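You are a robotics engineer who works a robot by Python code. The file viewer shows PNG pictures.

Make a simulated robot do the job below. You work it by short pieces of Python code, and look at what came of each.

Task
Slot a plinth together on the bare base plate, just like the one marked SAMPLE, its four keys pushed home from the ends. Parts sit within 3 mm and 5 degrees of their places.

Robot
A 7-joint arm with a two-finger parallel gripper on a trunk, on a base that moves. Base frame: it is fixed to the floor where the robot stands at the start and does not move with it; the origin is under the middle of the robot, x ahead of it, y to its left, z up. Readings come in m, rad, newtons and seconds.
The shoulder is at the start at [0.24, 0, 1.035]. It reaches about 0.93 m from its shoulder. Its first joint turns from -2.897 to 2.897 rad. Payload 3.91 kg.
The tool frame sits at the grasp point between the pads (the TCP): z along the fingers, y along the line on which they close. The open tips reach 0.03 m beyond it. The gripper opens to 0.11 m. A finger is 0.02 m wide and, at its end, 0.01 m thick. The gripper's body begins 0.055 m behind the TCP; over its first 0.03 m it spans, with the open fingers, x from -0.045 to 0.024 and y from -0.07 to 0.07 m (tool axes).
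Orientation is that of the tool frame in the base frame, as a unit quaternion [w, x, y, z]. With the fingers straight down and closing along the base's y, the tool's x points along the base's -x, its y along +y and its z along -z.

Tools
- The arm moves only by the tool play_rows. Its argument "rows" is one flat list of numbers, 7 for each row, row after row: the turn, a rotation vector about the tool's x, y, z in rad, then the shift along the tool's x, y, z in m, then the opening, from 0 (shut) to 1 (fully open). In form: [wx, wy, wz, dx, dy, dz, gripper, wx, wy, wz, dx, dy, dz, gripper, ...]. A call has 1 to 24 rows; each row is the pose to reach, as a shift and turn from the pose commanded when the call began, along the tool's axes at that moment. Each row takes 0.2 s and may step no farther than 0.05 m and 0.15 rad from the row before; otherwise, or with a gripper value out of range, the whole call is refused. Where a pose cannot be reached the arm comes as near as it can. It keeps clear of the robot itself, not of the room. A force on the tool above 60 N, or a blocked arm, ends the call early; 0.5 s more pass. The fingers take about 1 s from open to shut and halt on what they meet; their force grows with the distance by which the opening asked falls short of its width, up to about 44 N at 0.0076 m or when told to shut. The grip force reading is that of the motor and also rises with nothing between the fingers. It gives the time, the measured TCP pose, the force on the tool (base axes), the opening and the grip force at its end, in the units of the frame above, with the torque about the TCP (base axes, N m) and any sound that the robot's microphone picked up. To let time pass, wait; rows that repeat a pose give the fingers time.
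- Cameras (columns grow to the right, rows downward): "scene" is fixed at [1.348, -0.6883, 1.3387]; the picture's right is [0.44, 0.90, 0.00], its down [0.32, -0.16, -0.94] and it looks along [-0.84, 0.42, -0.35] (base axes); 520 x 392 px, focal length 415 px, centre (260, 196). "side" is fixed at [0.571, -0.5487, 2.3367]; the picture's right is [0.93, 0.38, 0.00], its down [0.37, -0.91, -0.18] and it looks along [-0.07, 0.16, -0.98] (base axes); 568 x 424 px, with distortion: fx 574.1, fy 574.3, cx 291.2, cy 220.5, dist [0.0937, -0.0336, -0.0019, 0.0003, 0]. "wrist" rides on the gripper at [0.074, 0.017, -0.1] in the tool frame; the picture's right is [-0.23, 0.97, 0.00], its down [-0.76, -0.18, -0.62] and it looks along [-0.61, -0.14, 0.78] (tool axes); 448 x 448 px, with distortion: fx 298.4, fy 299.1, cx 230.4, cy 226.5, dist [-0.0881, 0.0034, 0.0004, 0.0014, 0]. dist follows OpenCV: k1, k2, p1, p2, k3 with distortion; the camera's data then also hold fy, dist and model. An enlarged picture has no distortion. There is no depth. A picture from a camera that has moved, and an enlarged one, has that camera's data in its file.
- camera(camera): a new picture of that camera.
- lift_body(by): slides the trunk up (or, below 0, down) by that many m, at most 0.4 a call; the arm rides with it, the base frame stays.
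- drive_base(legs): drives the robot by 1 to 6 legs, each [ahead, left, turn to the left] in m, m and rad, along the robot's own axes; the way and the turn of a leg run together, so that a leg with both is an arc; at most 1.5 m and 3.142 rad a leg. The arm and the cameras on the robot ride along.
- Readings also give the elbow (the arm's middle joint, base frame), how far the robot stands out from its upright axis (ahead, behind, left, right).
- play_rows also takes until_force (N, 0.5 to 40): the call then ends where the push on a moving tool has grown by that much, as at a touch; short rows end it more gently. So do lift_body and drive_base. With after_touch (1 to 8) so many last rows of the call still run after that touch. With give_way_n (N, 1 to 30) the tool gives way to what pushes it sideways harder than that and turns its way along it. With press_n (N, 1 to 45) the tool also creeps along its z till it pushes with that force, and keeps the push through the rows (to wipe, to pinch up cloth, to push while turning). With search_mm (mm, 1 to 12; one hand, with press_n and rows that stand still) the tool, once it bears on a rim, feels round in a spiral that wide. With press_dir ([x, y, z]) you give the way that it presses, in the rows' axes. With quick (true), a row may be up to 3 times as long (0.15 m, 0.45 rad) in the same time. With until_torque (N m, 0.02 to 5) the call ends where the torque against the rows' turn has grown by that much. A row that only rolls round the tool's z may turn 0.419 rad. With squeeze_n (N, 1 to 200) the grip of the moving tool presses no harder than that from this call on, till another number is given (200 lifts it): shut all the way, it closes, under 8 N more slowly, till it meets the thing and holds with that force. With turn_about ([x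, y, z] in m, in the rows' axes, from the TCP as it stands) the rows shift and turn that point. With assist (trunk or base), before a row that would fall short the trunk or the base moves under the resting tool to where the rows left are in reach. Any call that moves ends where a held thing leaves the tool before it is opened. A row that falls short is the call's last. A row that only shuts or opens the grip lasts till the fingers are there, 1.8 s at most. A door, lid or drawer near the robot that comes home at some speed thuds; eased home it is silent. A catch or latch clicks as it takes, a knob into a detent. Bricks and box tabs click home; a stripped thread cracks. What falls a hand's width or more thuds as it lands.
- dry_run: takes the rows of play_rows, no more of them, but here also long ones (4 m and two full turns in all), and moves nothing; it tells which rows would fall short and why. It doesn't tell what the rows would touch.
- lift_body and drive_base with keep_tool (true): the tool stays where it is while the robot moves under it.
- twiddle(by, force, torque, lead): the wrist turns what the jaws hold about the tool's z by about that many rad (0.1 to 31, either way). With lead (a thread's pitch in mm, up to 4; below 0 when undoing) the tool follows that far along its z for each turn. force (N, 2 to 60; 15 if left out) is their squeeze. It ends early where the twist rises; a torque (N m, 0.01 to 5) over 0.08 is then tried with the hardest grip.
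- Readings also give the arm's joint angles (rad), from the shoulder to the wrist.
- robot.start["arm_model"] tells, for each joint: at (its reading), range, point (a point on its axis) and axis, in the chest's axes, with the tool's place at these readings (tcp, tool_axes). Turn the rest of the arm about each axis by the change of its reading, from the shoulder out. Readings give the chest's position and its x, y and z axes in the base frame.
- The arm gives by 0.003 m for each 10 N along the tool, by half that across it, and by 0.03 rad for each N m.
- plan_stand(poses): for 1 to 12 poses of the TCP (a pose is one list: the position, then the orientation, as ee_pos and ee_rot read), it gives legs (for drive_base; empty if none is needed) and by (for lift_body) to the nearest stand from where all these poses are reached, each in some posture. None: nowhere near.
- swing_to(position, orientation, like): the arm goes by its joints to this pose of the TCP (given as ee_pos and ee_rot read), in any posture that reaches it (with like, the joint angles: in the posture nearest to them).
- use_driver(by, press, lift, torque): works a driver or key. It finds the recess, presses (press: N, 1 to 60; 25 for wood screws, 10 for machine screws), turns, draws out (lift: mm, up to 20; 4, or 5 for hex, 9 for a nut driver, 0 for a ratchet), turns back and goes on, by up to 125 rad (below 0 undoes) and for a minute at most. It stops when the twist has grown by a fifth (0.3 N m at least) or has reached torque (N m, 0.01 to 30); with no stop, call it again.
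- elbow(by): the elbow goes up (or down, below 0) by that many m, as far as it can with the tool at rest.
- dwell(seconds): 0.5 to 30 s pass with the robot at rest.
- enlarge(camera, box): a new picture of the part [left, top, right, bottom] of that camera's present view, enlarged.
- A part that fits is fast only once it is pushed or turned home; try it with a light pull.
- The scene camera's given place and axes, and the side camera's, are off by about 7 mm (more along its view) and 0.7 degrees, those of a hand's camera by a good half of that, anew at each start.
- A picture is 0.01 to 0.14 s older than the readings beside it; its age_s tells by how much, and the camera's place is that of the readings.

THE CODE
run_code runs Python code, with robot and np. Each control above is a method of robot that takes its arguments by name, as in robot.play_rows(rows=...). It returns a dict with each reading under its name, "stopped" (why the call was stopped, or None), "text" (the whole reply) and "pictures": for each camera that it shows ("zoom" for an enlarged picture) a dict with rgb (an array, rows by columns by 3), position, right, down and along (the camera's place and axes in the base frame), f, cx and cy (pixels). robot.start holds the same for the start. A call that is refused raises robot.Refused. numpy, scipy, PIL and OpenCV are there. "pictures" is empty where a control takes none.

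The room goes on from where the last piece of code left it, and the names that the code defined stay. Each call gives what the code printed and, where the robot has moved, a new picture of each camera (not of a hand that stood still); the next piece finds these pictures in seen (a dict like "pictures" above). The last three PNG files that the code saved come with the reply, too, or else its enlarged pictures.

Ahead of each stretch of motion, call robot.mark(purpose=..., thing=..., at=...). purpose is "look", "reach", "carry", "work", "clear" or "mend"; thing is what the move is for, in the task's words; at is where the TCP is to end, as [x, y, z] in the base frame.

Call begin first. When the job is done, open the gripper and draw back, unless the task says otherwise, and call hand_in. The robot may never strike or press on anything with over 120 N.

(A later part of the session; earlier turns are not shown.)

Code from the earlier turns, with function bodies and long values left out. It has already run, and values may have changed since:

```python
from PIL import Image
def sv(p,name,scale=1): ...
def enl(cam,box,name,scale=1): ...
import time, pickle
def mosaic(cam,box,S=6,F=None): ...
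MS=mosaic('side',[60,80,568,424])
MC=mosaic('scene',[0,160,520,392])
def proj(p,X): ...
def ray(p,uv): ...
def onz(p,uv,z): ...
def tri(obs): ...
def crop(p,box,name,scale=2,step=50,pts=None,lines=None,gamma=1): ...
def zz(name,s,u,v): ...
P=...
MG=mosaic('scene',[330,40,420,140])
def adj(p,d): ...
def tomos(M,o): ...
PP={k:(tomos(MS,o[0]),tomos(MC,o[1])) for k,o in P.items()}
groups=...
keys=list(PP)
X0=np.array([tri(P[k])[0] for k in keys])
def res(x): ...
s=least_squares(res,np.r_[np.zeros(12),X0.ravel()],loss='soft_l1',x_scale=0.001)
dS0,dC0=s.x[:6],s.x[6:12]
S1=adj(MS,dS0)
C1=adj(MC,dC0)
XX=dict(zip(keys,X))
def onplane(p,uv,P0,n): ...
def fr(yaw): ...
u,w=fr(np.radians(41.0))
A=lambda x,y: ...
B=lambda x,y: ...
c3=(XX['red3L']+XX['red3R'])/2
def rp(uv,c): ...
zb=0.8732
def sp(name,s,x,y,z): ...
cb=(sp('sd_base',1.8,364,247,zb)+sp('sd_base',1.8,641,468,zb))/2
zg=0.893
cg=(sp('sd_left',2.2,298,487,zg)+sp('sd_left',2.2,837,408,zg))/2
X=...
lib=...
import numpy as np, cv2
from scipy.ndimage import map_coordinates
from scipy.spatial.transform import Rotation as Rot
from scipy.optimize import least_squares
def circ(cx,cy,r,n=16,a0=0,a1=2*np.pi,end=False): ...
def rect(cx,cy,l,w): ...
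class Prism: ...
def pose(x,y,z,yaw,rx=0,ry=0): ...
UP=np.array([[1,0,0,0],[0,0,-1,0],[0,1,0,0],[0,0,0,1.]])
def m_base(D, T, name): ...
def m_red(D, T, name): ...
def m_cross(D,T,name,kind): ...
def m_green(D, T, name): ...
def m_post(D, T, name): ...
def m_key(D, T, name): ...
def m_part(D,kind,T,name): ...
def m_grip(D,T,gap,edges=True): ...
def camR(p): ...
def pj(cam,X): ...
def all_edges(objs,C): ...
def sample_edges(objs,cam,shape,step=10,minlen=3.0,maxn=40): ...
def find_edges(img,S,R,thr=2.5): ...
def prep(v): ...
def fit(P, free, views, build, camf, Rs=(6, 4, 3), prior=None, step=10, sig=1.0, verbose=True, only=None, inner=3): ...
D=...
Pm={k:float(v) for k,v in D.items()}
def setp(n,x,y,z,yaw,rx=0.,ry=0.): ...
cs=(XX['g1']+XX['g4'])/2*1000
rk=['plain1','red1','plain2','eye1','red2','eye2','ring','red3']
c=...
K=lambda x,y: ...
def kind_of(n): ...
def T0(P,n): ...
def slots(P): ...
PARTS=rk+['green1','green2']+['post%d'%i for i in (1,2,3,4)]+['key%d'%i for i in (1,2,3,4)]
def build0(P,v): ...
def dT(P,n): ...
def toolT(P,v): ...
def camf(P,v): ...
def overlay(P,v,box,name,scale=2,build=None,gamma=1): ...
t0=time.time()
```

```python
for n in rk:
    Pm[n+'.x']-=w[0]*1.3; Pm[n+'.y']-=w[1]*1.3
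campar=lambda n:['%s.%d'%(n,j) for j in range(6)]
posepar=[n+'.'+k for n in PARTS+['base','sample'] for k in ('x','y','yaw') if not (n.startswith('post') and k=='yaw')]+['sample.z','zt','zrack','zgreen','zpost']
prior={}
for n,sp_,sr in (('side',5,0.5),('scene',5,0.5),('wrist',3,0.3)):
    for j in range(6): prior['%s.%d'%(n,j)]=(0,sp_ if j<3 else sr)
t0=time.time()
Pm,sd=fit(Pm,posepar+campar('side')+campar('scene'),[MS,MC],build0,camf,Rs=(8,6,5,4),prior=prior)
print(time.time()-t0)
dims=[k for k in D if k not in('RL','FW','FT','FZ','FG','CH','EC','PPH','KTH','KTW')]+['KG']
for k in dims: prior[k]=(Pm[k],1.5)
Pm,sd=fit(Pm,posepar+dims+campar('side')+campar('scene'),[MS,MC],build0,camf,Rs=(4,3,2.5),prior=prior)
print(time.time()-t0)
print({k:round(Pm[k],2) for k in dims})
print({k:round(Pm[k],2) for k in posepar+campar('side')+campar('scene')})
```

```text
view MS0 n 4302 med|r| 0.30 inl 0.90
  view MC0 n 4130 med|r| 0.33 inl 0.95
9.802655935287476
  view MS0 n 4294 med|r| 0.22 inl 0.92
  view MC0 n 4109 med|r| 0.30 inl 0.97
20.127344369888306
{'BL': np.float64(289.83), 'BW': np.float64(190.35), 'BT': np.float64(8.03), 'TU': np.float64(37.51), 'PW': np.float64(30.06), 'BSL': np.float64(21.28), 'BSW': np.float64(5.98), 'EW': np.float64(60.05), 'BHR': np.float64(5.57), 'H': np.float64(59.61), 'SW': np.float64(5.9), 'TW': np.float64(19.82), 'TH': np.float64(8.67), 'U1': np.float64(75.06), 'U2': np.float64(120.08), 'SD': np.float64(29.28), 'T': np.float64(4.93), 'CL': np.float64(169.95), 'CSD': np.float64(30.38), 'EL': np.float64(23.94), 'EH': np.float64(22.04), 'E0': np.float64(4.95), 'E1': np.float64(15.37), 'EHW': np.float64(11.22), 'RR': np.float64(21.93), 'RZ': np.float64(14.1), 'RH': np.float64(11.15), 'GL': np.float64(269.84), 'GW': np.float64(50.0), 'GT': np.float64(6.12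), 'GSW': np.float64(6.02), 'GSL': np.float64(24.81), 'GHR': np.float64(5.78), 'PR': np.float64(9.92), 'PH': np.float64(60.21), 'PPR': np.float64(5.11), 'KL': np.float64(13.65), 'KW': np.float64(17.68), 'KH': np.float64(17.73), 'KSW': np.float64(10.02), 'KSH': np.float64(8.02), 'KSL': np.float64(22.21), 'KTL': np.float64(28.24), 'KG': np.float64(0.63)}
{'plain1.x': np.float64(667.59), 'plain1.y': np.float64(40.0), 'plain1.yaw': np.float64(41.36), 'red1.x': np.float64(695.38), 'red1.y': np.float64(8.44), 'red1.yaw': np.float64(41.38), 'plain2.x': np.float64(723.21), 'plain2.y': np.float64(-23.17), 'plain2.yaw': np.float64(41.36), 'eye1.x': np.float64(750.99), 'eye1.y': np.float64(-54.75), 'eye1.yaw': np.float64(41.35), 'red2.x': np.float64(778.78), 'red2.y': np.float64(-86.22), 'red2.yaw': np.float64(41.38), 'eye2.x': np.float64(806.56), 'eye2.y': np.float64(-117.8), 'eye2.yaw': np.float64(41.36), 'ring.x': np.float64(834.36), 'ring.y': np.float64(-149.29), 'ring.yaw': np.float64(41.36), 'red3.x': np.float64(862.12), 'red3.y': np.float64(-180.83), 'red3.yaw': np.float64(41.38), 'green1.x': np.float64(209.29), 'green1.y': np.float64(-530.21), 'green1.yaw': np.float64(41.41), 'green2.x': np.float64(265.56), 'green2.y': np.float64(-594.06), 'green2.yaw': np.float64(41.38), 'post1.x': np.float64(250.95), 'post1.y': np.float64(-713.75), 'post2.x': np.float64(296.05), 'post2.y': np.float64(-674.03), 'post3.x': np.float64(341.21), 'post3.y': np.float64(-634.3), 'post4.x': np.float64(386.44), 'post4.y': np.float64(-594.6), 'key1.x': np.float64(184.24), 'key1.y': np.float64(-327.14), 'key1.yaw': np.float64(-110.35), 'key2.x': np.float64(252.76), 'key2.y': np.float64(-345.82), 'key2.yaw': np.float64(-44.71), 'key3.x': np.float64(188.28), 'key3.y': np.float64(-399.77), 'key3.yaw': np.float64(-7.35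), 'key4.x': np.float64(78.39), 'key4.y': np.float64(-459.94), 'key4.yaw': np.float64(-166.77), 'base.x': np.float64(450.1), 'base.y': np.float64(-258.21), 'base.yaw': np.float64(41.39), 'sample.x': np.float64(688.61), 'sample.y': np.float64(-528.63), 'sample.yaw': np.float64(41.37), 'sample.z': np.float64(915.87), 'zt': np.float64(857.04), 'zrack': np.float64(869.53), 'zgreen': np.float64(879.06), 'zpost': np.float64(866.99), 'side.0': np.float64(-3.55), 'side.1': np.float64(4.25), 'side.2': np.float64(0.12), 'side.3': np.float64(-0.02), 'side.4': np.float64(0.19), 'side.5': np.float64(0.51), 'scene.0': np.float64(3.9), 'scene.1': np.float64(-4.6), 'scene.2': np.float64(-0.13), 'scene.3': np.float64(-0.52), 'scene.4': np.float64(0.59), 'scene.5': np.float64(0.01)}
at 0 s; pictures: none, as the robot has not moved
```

```python
Pm={k:float(v) for k,v in Pm.items()}
st=robot.start
print(st['ee_rot'],st['ee_pos'],st['finger_gap'],st['joint angles'])
def Tof(r):
    q=np.array(r['ee_rot'],float); T=np.eye(4); T[:3,:3]=Rot.from_quat(np.r_[q[1:],q[0]]).as_matrix(); T[:3,3]=r['ee_pos']; return T
def Tcam(p):
    T=np.eye(4); T[:3,:3]=camR(p).T; T[:3,3]=p['position']; return T
TWC=np.linalg.inv(Tof(st))@Tcam(st['pictures']['wrist']); print(TWC)
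r=robot.camera(camera='wrist'); print(r.keys()); print(r['text'])
MW0=mosaic('wrist',[0,0,448,330],S=3)
print(MW0['rgb'].shape,MW0['position'],MW0['right'])
MW0.update(cam='wrist',id='W0',tcp=Tof(st),gap=st['finger_gap'],fedges=True,pid='p0')
MG.update(cam='scene',id='MG0',tcp=Tof(st),gap=st['finger_gap'],fedges=True,parts=[],sample=False,pid='p0',stepk=0.4)
overlay(Pm,MW0,None,'a.png',1); overlay(Pm,MG,[80,300,450,600],'b.png',3)
```

```text
[0.0, 0.0, 1.0, 0.001] [0.4749, 0.0739, 1.1413] 0.1098 [0.89, 1.897, -0.712, 2.171, -0.745, 1.993, -1.524]
[[-0.2285 -0.7612 -0.6069  0.0733]
 [ 0.9736 -0.1782 -0.143   0.0185]
 [ 0.0007 -0.6235  0.7818 -0.1003]
 [ 0.      0.      0.      1.    ]]
dict_keys(['stopped', 'text', 'taken', 'pictures'])
taken
(1129, 1537, 3) [0.4016 0.0922 1.2416] [0.2285 0.9735 0.0013]
at 0 s; pictures: a.png, b.png
```

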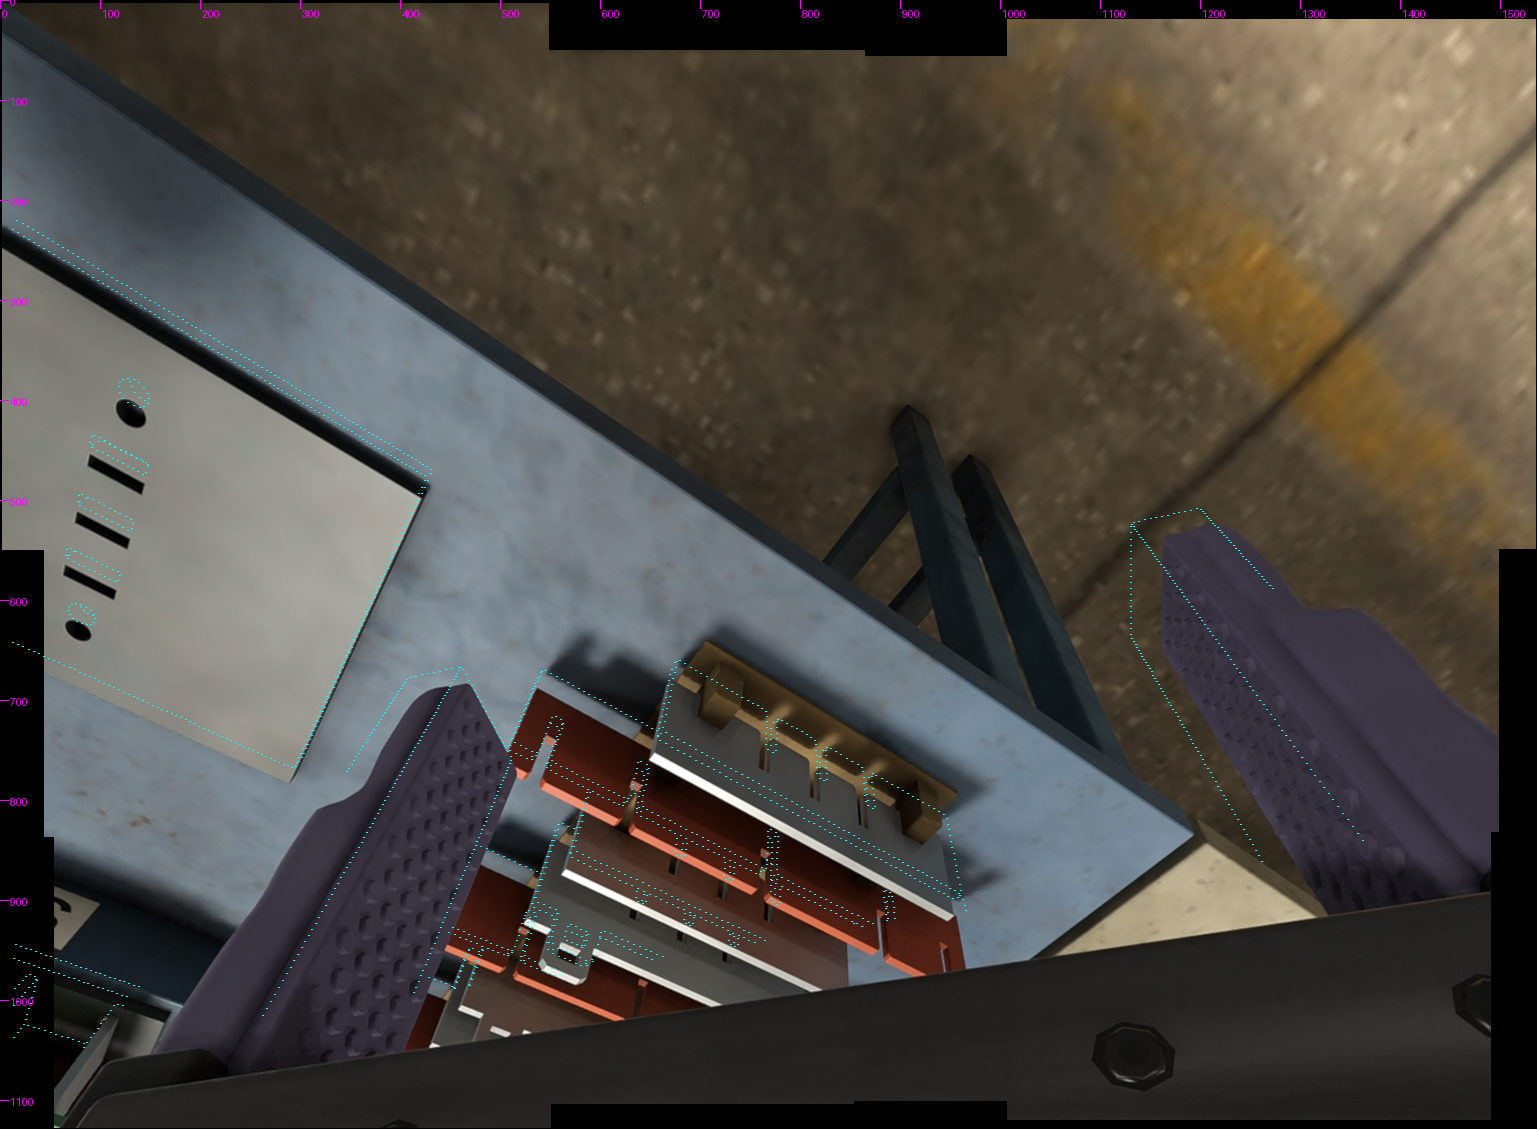

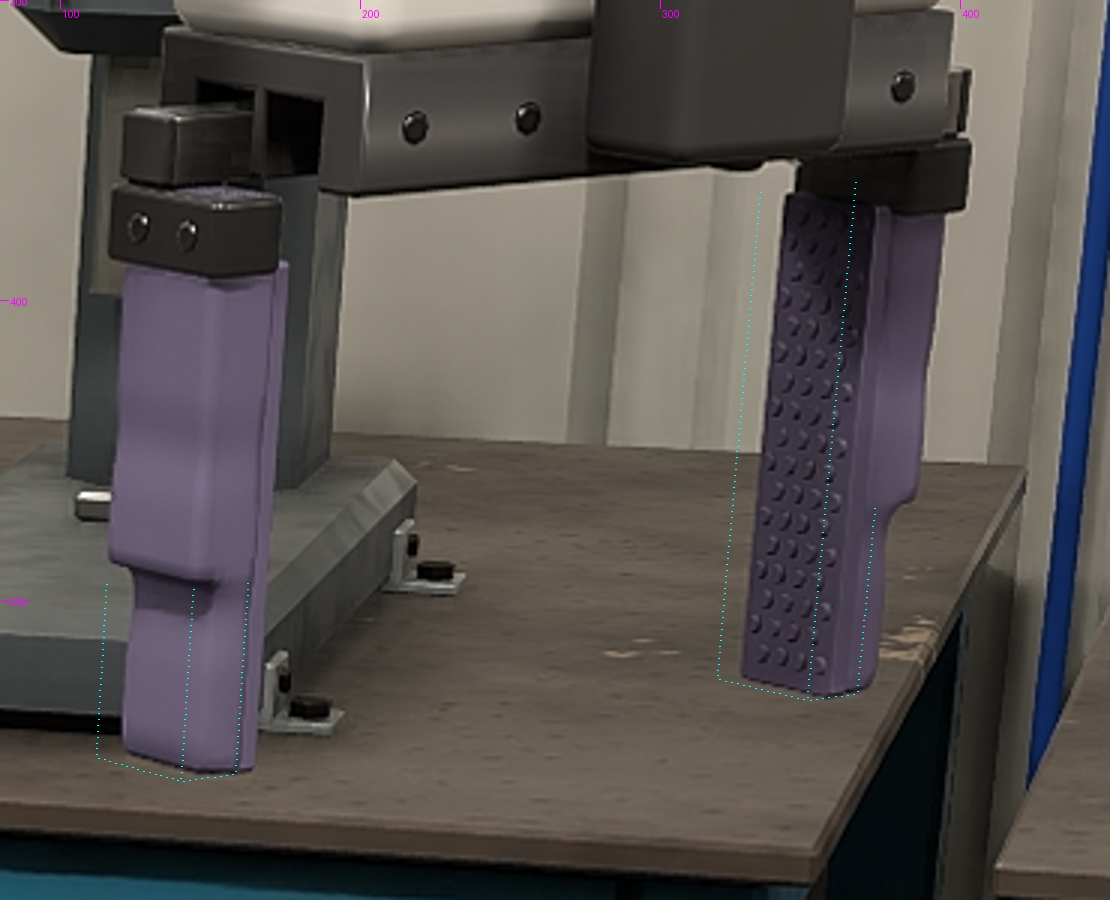

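```python
def shift_world(P,dx,dy,dz,dyaw):
    P=dict(P); c0=np.array([500,-250.]); R=Rot.from_euler('z',dyaw,degrees=True); R2=R.as_matrix()[:2,:2]
    for n in PARTS+['base','sample']:
        q=R2@(np.array([P[n+'.x'],P[n+'.y']])-c0)+c0+[dx,dy]; P[n+'.x'],P[n+'.y']=q; P[n+'.yaw']+=dyaw
    for k in ('sample.z','zt','zrack','zgreen','zpost'): P[k]+=dz
    for n,v in (('side',MS),('scene',MC)):
        p=v['position']*1000+[P[n+'.%d'%j] for j in range(3)]
        p2=np.r_[R2@(p[:2]-c0)+c0+[dx,dy],p[2]+dz]-v['position']*1000
        rv=(R*Rot.from_rotvec(np.radians([P[n+'.%d'%j] for j in (3,4,5)]))).as_rotvec()
        for j in range(3): P[n+'.%d'%j]=p2[j]; P[n+'.%d'%(j+3)]=np.degrees(rv[j])
    return P
def at(T,*p): return T[:3,:3]@np.array(p)*1e-3+T[:3,3]
def r2(x):
    P=shift_world(Pm,*x[:4])
    for j in range(6): P['wrist.%d'%j]=x[4+j]
    Tb=T0(P,'base'); Tt=MW0['tcp']; g=55
    X=np.array([at(Tb,37.5,60,0),at(Tb,37.5,-60,0),at(Tb,145,95,0),at(Tb,145,-95,0),at(T0(P,'plain1'),-85,-2.5,60),at(T0(P,'plain1'),85,-2.5,60),at(T0(P,'red1'),-135,2.5,0),at(Tt,10,g,30),at(Tt,-10,g,30),at(Tt,10,-g,30),at(Tt,-10,-g,30)])
    uv=np.array([(131,413),(78,630),(420,497),(291,782),(649,761),(951,920),(537,688),(1164,536),(1162,645),(469,684),(516,766)])
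    r=(pj(camf(P,MW0),X)-uv); r[7:]/=3
    X=np.array([at(Tt,-10,g,30),at(Tt,10,g,30),at(Tt,-10,-g,30)]); uv=np.array([(80+832/3,300+697/3),(80+742/3,300+679/3),(80+255/3,300+769/3)])
    rr=(pj(camf(P,MG),X)-uv)/2
    return np.r_[r.ravel(),rr.ravel(),x[4:]/np.array([3,3,3,.3,.3,.3]),[P[k]/prior[k][1] for k in campar('side')+campar('scene')]]
s=least_squares(r2,np.zeros(10)); print(s.x); print(np.round(s.fun,1))
Pm=shift_world(Pm,*s.x[:4])
for j in range(6): Pm['wrist.%d'%j]=s.x[4+j]
overlay(Pm,MW0,None,'a.png',1); overlay(Pm,MG,[80,300,450,600],'b.png',3)
```

```text
[ 4.8774 -8.4832  1.1992  0.0311 -0.1512 -2.7436  5.0298  0.4546  0.2701 -0.0266]
[-1.5 -0.   0.7  0.5  1.1 -0.2 -0.3  1.6  0.5 -1.2 -1.2  0.7  0.8 -1.4 -0.5 -1.  -0.5  1.8 -0.1 -2.2  1.1  1.9 -0.7  0.1 -0.7 -0.4  0.7  0.3 -0.1 -0.9  1.7
  1.5  0.9 -0.1  0.3 -0.8  0.3 -0.   0.4  1.1  1.8 -2.5  0.2 -1.   1.2  0.1]
at 0 s; pictures: a.png, b.png
```

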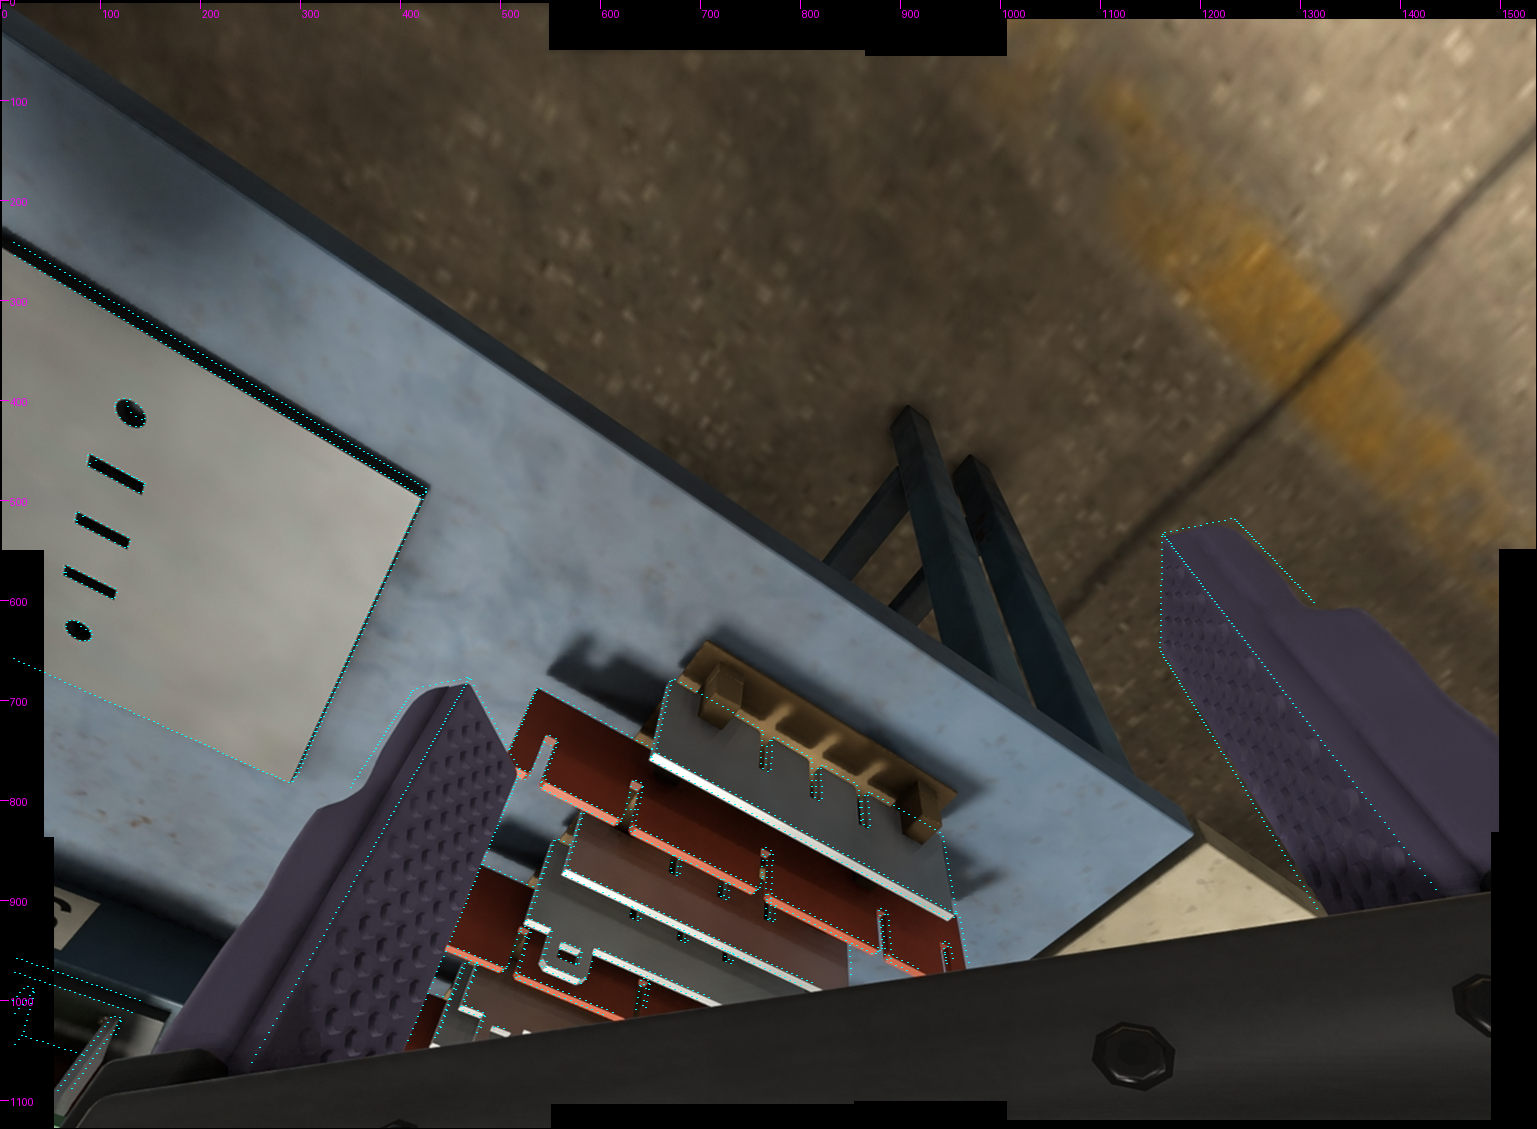

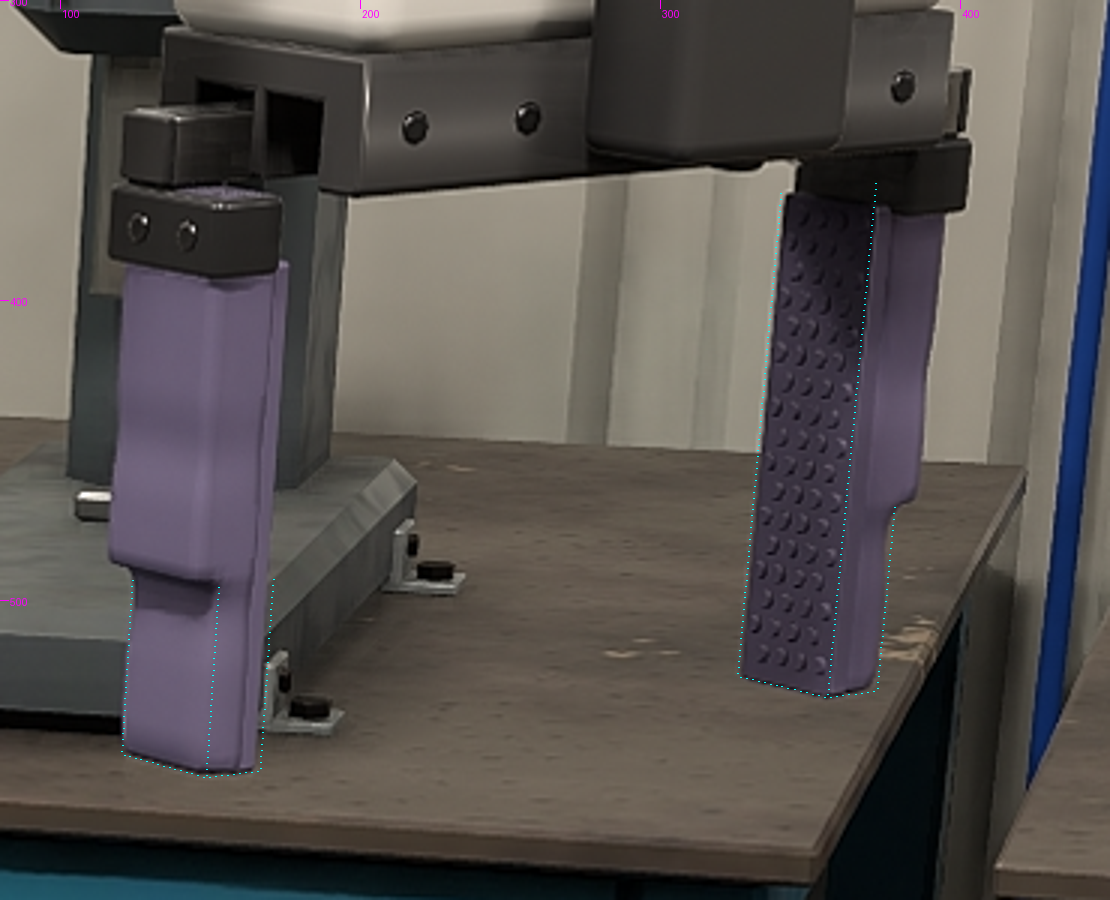

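```python
from scipy.spatial.transform import Slerp
from scipy.ndimage import gaussian_filter1d
YAW=Pm['base.yaw']
def tool(p,psi):
    a=np.radians(psi); T=np.eye(4)
    T[:3,:3]=np.array([[np.cos(a),np.sin(a),0],[np.sin(a),-np.cos(a),0],[0,0,-1]]).T; T[:3,3]=p; return T
def rel(Tc,T,g):
    M=np.linalg.inv(Tc)@T
    return list(Rot.from_matrix(M[:3,:3]).as_rotvec())+list(M[:3,3])+[float(g)]
ST=dict(cmd=Tof(st),g=1.0,last=st); LOG=[]
def dry(Ts,g=0.3):
    rows=sum([rel(ST['cmd'],T,g) for T in Ts],[])
    return robot.dry_run(rows=[float(x) for x in rows])['text']
def up(T,dz):
    T=T.copy(); T[2,3]+=dz; return T
Tb=T0(Pm,'base')
print({n:np.round(T0(Pm,n)[:3,3],4) for n in PARTS+['base']})
pk=lambda n,dz,psi: tool(T0(Pm,n)[:3,3]+[0,0,dz],psi)
pl=lambda a,b,z,psi: tool(at(Tb,a,b,z),psi)
A1=YAW+180
print('red',dry([pk('red1',.15,A1),pk('red1',.065,A1),pk('red3',.15,A1),pk('red3',.065,A1),pl(0,0,150,A1),pl(0,0,65,A1)]))
for psi in (YAW+90,YAW+270):
    print('cross',psi,dry([pk('ring',.15,A1),pl(120,0,150,psi),pl(120,0,65,psi),pl(-120,0,150,psi),pl(-120,0,65,psi)]))
for psi in (YAW+90,YAW+180,YAW):
    print('post',psi,dry([pl(0,0,150,(psi+180)/2),pk('post1',.15,psi),pk('post1',.065,psi),pk('green1',.1,psi),pk('green1',.03,psi),pl(0,60,150,psi),pl(0,60,90,psi)]))
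for i in (1,2,3,4):
    n='key%d'%i
    for d in (0,180):
        psi=(Pm[n+'.yaw']+d)%360
        print(n,round(psi),dry([pl(0,0,150,(psi+180)/2),pk(n,.15,psi),pk(n,.034,psi)]))
```

```text
{'plain1': array([0.6723, 0.0316, 0.8707]), 'red1': array([0.7001, 0.0001, 0.8707]), 'plain2': array([ 0.728 , -0.0315,  0.8707]), 'eye1': array([ 0.7558, -0.0631,  0.8707]), 'red2': array([ 0.7836, -0.0946,  0.8707]), 'eye2': array([ 0.8114, -0.1261,  0.8707]), 'ring': array([ 0.8392, -0.1576,  0.8707]), 'red3': array([ 0.867 , -0.1891,  0.8707]), 'green1': array([ 0.2143, -0.5389,  0.8803]), 'green2': array([ 0.2706, -0.6027,  0.8803]), 'post1': array([ 0.2561, -0.7224,  0.8682]), 'post2': array([ 0.3012, -0.6826,  0.8682]), 'post3': array([ 0.3463, -0.6429,  0.8682]), 'post4': array([ 0.3915, -0.6031,  0.8682]), 'key1': array([ 0.1892, -0.3358,  0.8582]), 'key2': array([ 0.2577, -0.3544,  0.8582]), 'key3': array([ 0.1932, -0.4084,  0.8582]), 'key4': array([ 0.0834, -0.4687,  0.8582]), 'base': array([ 0.455 , -0.2667,  0.8663])}
red would fall short: row 3, 4, 5, 6 (row 3: joint 7 at its end (1 is at the shoulder); short by 0.215 m and 0.0 rad; another posture of the arm reaches the last pose; with assist the robot looks for a place from which the rows are in reach)
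cross 131.42363969730957 would fall short: row 1, 2, 4, 5 (row 1: joint 6, 7 at its end (1 is at the shoulder); short by 0.114 m and 0.192 rad; another posture of the arm reaches the last pose; with assist the robot looks for a place from which the rows are in reach)
cross 311.42363969730957 would fall short: row 1, 2, 3, 4, 5 (row 1: joint 6, 7 at its end (1 is at the shoulder); short by 0.114 m and 0.192 rad; another posture of the arm reaches the last pose; with assist the robot looks for a place from which the rows are in reach)
post 131.42363969730957 would fall short: row 2, 3, 4, 5, 6, 7 (row 2: the arm would meet the robot's body; short by 0.429 m and 0.367 rad; another posture of the arm reaches the last pose; with assist the robot looks for a place from which the rows are in reach)
post 221.42363969730957 would fall short: row 1, 2, 3, 4, 5, 6, 7 (row 1: joint 6, 7 at its end (1 is at the shoulder); short by 0.031 m and 0.035 rad; another posture of the arm reaches the last pose; with assist the robot looks for a place from which the rows are in reach)
post 41.42363969730957 would fall short: row 2, 3, 4, 5, 6, 7 (row 2: the arm would meet the robot's body; short by 0.428 m and 1.03 rad; another posture of the arm reaches the last pose; with assist the robot looks for a place from which the rows are in reach)
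key1 250 would fall short: row 1, 2, 3 (row 1: joint 6, 7 at its end (1 is at the shoulder); short by 0.074 m and 0.122 rad; another posture of the arm reaches the last pose; with assist the robot looks for a place from which the rows are in reach)
key1 70 would fall short: row 2, 3 (row 2: the arm would meet the robot's body; short by 0.243 m and 0.838 rad; another posture of the arm reaches the last pose; with assist the robot looks for a place from which the rows are in reach)
key2 315 would fall short: row 1, 2, 3 (row 1: joint 6, 7 at its end (1 is at the shoulder); short by 0.138 m and 0.454 rad; another posture of the arm reaches the last pose; with assist the robot looks for a place from which the rows are in reach)
key2 135 would fall short: row 2, 3 (row 2: the arm would meet the robot's body; short by 0.181 m and 0.332 rad; another posture of the arm reaches the last pose; with assist the robot looks for a place from which the rows are in reach)
key3 353 would fall short: row 1, 2, 3 (row 1: joint 6, 7 at its end (1 is at the shoulder); short by 0.165 m and 0.681 rad; another posture of the arm reaches the last pose; with assist the robot looks for a place from which the rows are in reach)
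key3 173 would fall short: row 2, 3 (row 2: the arm would meet the robot's body; short by 0.273 m and 0.052 rad; another posture of the arm reaches the last pose; with assist the robot looks for a place from which the rows are in reach)
key4 193 would fall short: row 2, 3 (row 2: joint 6, 7 at its end (1 is at the shoulder); short by 0.388 m and 0.105 rad; another posture of the arm reaches the last pose; with assist the robot looks for a place from which the rows are in reach)
key4 13 would fall short: row 2, 3 (row 2: the arm would meet the robot's body; short by 0.388 m and 1.344 rad; another posture of the arm reaches the last pose; with assist the robot looks for a place from which the rows are in reach)
at 0 s; pictures: scene, wrist, side
```

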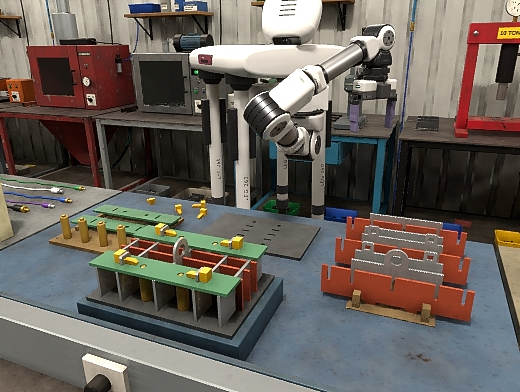

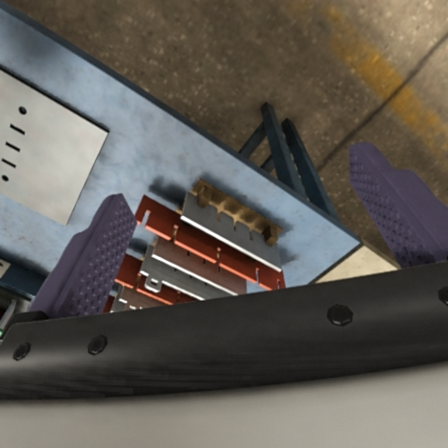

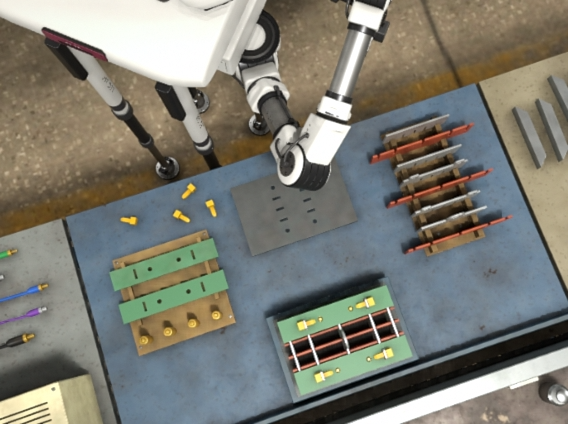

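```python
enl('scene',[160,0,420,230],'sc_robot',2.4)
enl('side',[0,0,400,220],'sd_robot',2.2)
AM=st['arm_model']; Q0=np.array(AM['at']); QR=np.array(AM['range']); AP=np.array(AM['point']); AX=np.array(AM['axis']); AX=AX/np.linalg.norm(AX,axis=1)[:,None]
TT=np.eye(4); TT[:3,:3]=np.array(AM['tool_axes']).T; TT[:3,3]=AM['tcp']
CH0=np.array(st['chest position'])
def fk(q,chest=None,full=False):
    T=np.eye(4); T[:3,3]=CH0 if chest is None else chest
    pts=[];axs=[]
    for i in range(7):
        pts.append(T[:3,:3]@AP[i]+T[:3,3]); axs.append(T[:3,:3]@AX[i])
        R=Rot.from_rotvec(AX[i]*(q[i]-Q0[i])).as_matrix(); M=np.eye(4); M[:3,:3]=R; M[:3,3]=AP[i]-R@AP[i]; T=T@M
    T=T@TT
    return (T,np.array(pts),np.array(axs)) if full else T
print(fk(Q0)); print(fk(np.zeros(7),full=True))
def q4(T):
    q=Rot.from_matrix(T[:3,:3]).as_quat(); return [float(q[3]),float(q[0]),float(q[1]),float(q[2])]
def p7(T): return [float(x) for x in T[:3,3]]+q4(T)
for nm,Ts in [('rack',[pk('red1',.065,YAW),pk('red3',.15,YAW),pk('red3',.065,YAW),pl(0,0,65,YAW),pl(120,0,65,YAW+90),pl(-120,0,65,YAW+90)]),('post1',[pk('post1',.065,YAW)]),('post2',[pk('post2',.065,YAW),pk('post2',.15,YAW)]),('keys',[pk('key%d'%i,.034,Pm['key%d.yaw'%i]+180) for i in (1,2,3,4)]),('keys2',[pk('key%d'%i,.034,Pm['key%d.yaw'%i]) for i in (1,2,3,4)])]:
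    print(nm,robot.plan_stand(poses=[p7(T) for T in Ts])['text'])
```

```text
sc_robot (392, 520, 3) {'position': array([ 1.348 , -0.6883,  1.3387]), 'right': array([0.4439, 0.8961, 0.    ]), 'down': array([ 0.3151, -0.1561, -0.9361]), 'along': array([-0.8388,  0.4156, -0.3517]), 'f': 707.0, 'cx': 208.9, 'cy': 334.1, 'age_s': 0.03}
sd_robot (421, 568, 3) {'position': array([ 0.571 , -0.5487,  2.3367]), 'right': array([0.9266, 0.3761, 0.    ]), 'down': array([ 0.3702, -0.9119, -0.1773]), 'along': array([-0.0667,  0.1643, -0.9842]), 'f': 828.2, 'cx': 411.5, 'cy': 313.4, 'age_s': 0.048}
[[-1.      0.0001  0.      0.4754]
 [ 0.0001  1.      0.      0.0744]
 [ 0.      0.     -1.      1.144 ]
 [ 0.      0.      0.      1.    ]]
(array([[-1.    ,  0.0001, -0.    ,  0.2396],
       [ 0.0001,  1.    ,  0.0001, -0.0001],
       [ 0.    ,  0.0001, -1.    ,  0.1118],
       [ 0.    ,  0.    ,  0.    ,  1.    ]]), array([[ 0.2396, -0.0002,  1.1367],
       [ 0.2396, -0.0002,  1.0367],
       [ 0.2396, -0.0002,  0.9287],
       [ 0.2749, -0.0002,  0.6767],
       [ 0.2397, -0.0002,  0.5616],
       [ 0.2396, -0.0002,  0.3168],
       [ 0.2396, -0.0001,  0.2468]]), array([[ 0.    ,  0.    , -1.    ],
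       [-0.0001, -1.    ,  0.    ],
       [ 0.0001,  0.    , -1.    ],
       [-0.0001, -1.    , -0.    ],
       [-0.    ,  0.0001, -1.    ],
       [-0.0002, -1.    , -0.0001],
       [-0.    ,  0.0001, -1.    ]]))
rack legs: [[0.15, 0.075, 0.0]]
by: 0.0
post1 legs: [[-0.075, -0.15, 0.0]]
by: 0.1
post2 legs: [[-0.075, -0.15, 0.0]]
by: 0.0
keys legs: []
by: -0.1
keys2 legs: []
by: 0.0
at 0 s; pictures: scene, wrist, side, sc_robot.png, sd_robot.png
```

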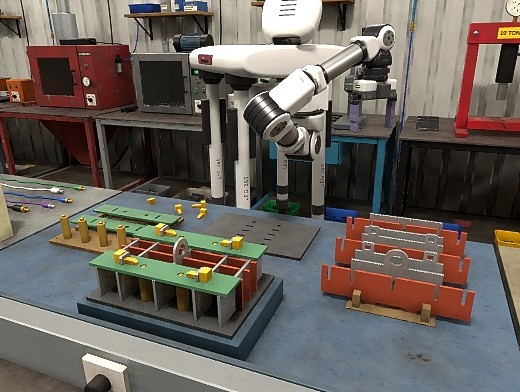

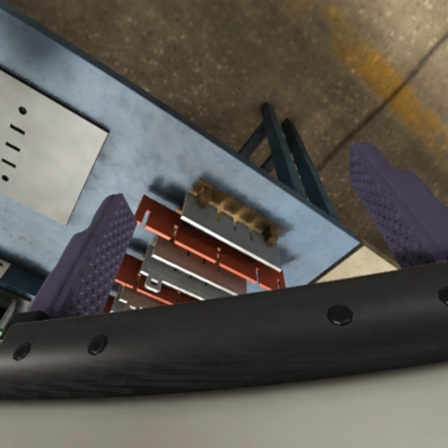

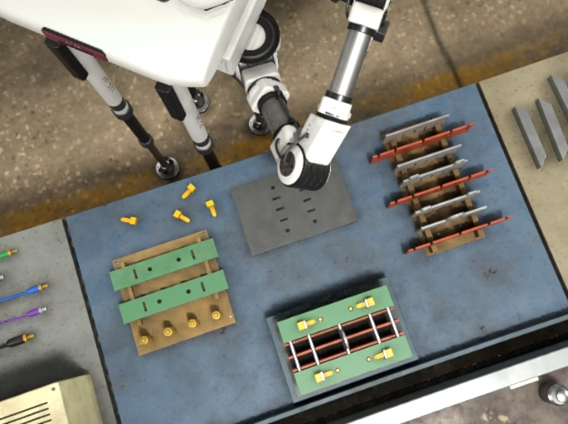

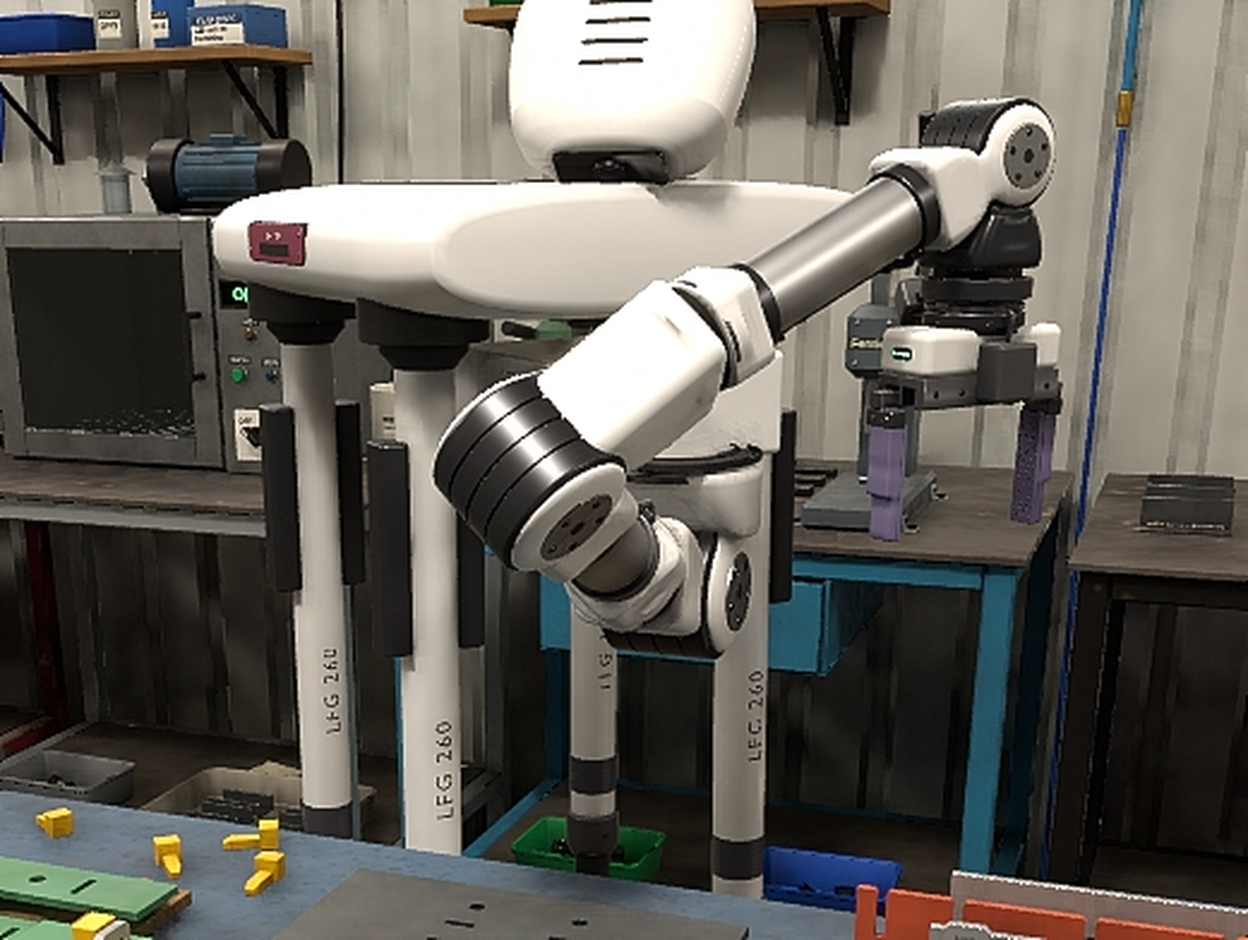

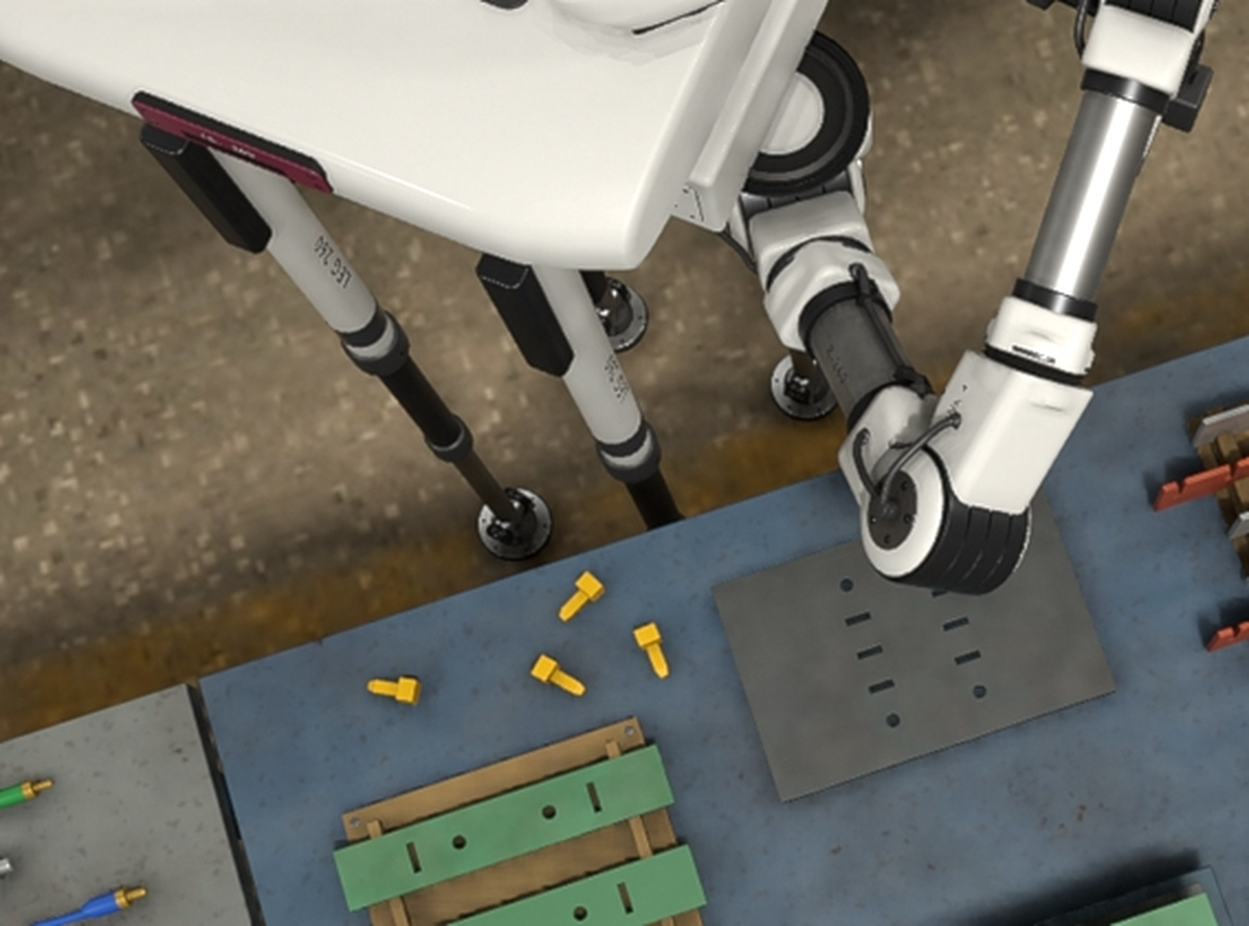

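```python
def jac(q,chest):
    T,pts,axs=fk(q,chest,True)
    return T,np.r_[np.cross(axs,T[:3,3]-pts).T,axs.T],pts
def ik(T,q0,chest,ez=None,it=60):
    q=np.array(q0,float)
    def r(q):
        F,pts,_=fk(q,chest,True)
        e=np.r_[F[:3,3]-T[:3,3],0.3*Rot.from_matrix(F[:3,:3]@T[:3,:3].T).as_rotvec()]
        return np.r_[e,0.05*(pts[3,2]-ez)] if ez is not None else np.r_[e,0.002*(q-q0)]
    s=least_squares(r,np.clip(q,QR[:,0]+1e-3,QR[:,1]-1e-3),bounds=(QR[:,0],QR[:,1]))
    return s.x,np.linalg.norm(s.fun[:6]),fk(s.x,chest,True)[1][3]
CH1=CH0+[0,0,0.10]
qL=np.array([-0.8,1.6,1.5,1.6,1.5,1.6,1.0])
tests=[('red1',pk('red1',.065,A1)),('plain1',pk('plain1',.065,A1)),('red1 hi',pk('red1',.16,A1)),('red3',pk('red3',.065,A1)),('red3 hi',pk('red3',.16,A1)),('base',pl(0,0,65,A1)),('base hi',pl(0,0,170,A1)),
 ('c+',pl(120,0,65,YAW-90)),('c-',pl(-120,0,65,YAW-90)),('c- hi',pl(-120,0,150,YAW-90)),('c+b',pl(120,0,65,YAW+90)),('post4',pk('post4',.065,A1)),('post2',pk('post2',.065,A1)),('post1',pk('post1',.065,A1)),('green1',pk('green1',.03,A1)),('green2',pk('green2',.03,A1))]+[('key%d'%i,pk('key%d'%i,.034,Pm['key%d.yaw'%i]+180)) for i in (1,2,3,4)]+[('k-',pl(-90,60,100,A1)),('k+',pl(90,60,100,YAW))]
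for nm,T in tests:
    az=np.arctan2(T[1,3],T[0,3]-0.24); q0=qL.copy(); q0[0]=-(az+0.7)
    psi=np.arctan2(T[1,0],T[0,0]); q0[6]=(az-0.7-psi+np.pi)%(2*np.pi)-np.pi
    q,e,el=ik(T,q0,CH1,ez=1.15); print('%-8s'%nm,np.round(q,2),'err %.4f'%e,'elbow',np.round(el,2))
S1=adj(MS,np.r_[[Pm['side.%d'%j]*1e-3 for j in range(3)],np.radians([Pm['side.%d'%j] for j in (3,4,5)])])
C1=adj(MC,np.r_[[Pm['scene.%d'%j]*1e-3 for j in range(3)],np.radians([Pm['scene.%d'%j] for j in (3,4,5)])])
for x,y in [(514,523),(803,387),(612,315)]: print('foot',onz(S1,tomos(MS,zz('sd_robot',2.2,x,y)),0.01))
print('edge',onz(S1,tomos(MS,zz('sd_robot',2.2,200,680)),0.858),onz(S1,tomos(MS,zz('sd_robot',2.2,1240,340)),0.858))
```

```text
red1     [-0.98  1.61  1.59  1.96  1.54  1.54  1.44] err 0.0000 elbow [0.47 0.28 1.15]
plain1   [-1.1   1.61  1.58  2.05  1.54  1.54  1.47] err 0.0000 elbow [0.43 0.3  1.15]
red1 hi  [-0.95  1.58  1.32  1.92  1.47  1.8   1.43] err 0.0000 elbow [0.48 0.27 1.15]
red3     [-0.24  1.61  1.63  1.07  1.5   1.54  1.59] err 0.0000 elbow [0.6  0.05 1.15]
red3 hi  [-0.2   1.58  1.28  1.02  1.72  1.83  1.62] err 0.0000 elbow [0.6  0.04 1.15]
base     [-0.28  1.61  1.59  2.35  1.56  1.53  0.35] err 0.0000 elbow [0.59 0.07 1.15]
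base hi  [-0.24  1.58  1.25  2.3   1.35  1.81  0.33] err 0.0000 elbow [0.6  0.05 1.15]
c+       [-0.6   1.61  1.59  2.3   1.55  1.53 -0.85] err 0.0000 elbow [0.56 0.17 1.15]
c-       [ 0.09  1.61  1.59  2.27  1.55  1.53 -1.51] err 0.0000 elbow [ 0.59 -0.07  1.15]
c- hi    [ 0.11  1.58  1.33  2.24  1.41  1.75 -1.52] err 0.0000 elbow [ 0.59 -0.07  1.15]
c+b      [-0.6   1.61  1.59  2.3   1.55  1.53  2.29] err 0.0000 elbow [0.56 0.17 1.15]
post4    [0.69 1.61 1.62 1.27 1.51 1.53 0.46] err 0.0000 elbow [ 0.49 -0.26  1.15]
post2    [1.06 1.62 1.67 0.85 1.47 1.53 0.52] err 0.0000 elbow [ 0.39 -0.33  1.15]
post1    [1.43 1.67 2.27 0.3  0.87 1.48 0.75] err 0.0000 elbow [ 0.26 -0.36  1.15]
green1   [ 0.8   1.62  1.67  1.65  1.53  1.47 -0.03] err 0.0000 elbow [ 0.47 -0.28  1.15]
green2   [0.84 1.62 1.69 1.36 1.5  1.47 0.22] err 0.0000 elbow [ 0.45 -0.29  1.15]
key1     [0.55 1.62 1.72 2.35 1.64 1.43 2.16] err 0.0000 elbow [ 0.53 -0.22  1.15]
key2     [0.38 1.62 1.72 2.31 1.63 1.43 1.24] err 0.0000 elbow [ 0.56 -0.17  1.15]
key3     [0.63 1.62 1.71 2.12 1.6  1.43 0.52] err 0.0000 elbow [ 0.51 -0.24  1.15]
key4     [ 0.98  1.31  1.47  1.82  1.8   1.73 -3.  ] err 0.0016 elbow [ 0.4  -0.31  1.05]
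k-       [-0.03  1.6   1.46  2.47  1.47  1.62 -0.02] err 0.0000 elbow [ 0.6  -0.02  1.15]
k+       [-0.66  1.6   1.46  2.5   1.46  1.62 -2.56] err 0.0000 elbow [0.54 0.19 1.15]
foot [-0.16  -0.159  0.01 ]
foot [0.1185 0.1606 0.01  ]
foot [-0.1597  0.1552  0.01  ]
edge [-0.0768 -0.5243  0.858 ] [0.6122 0.0828 0.858 ]
at 0 s; pictures: none, as the robot has not moved
```

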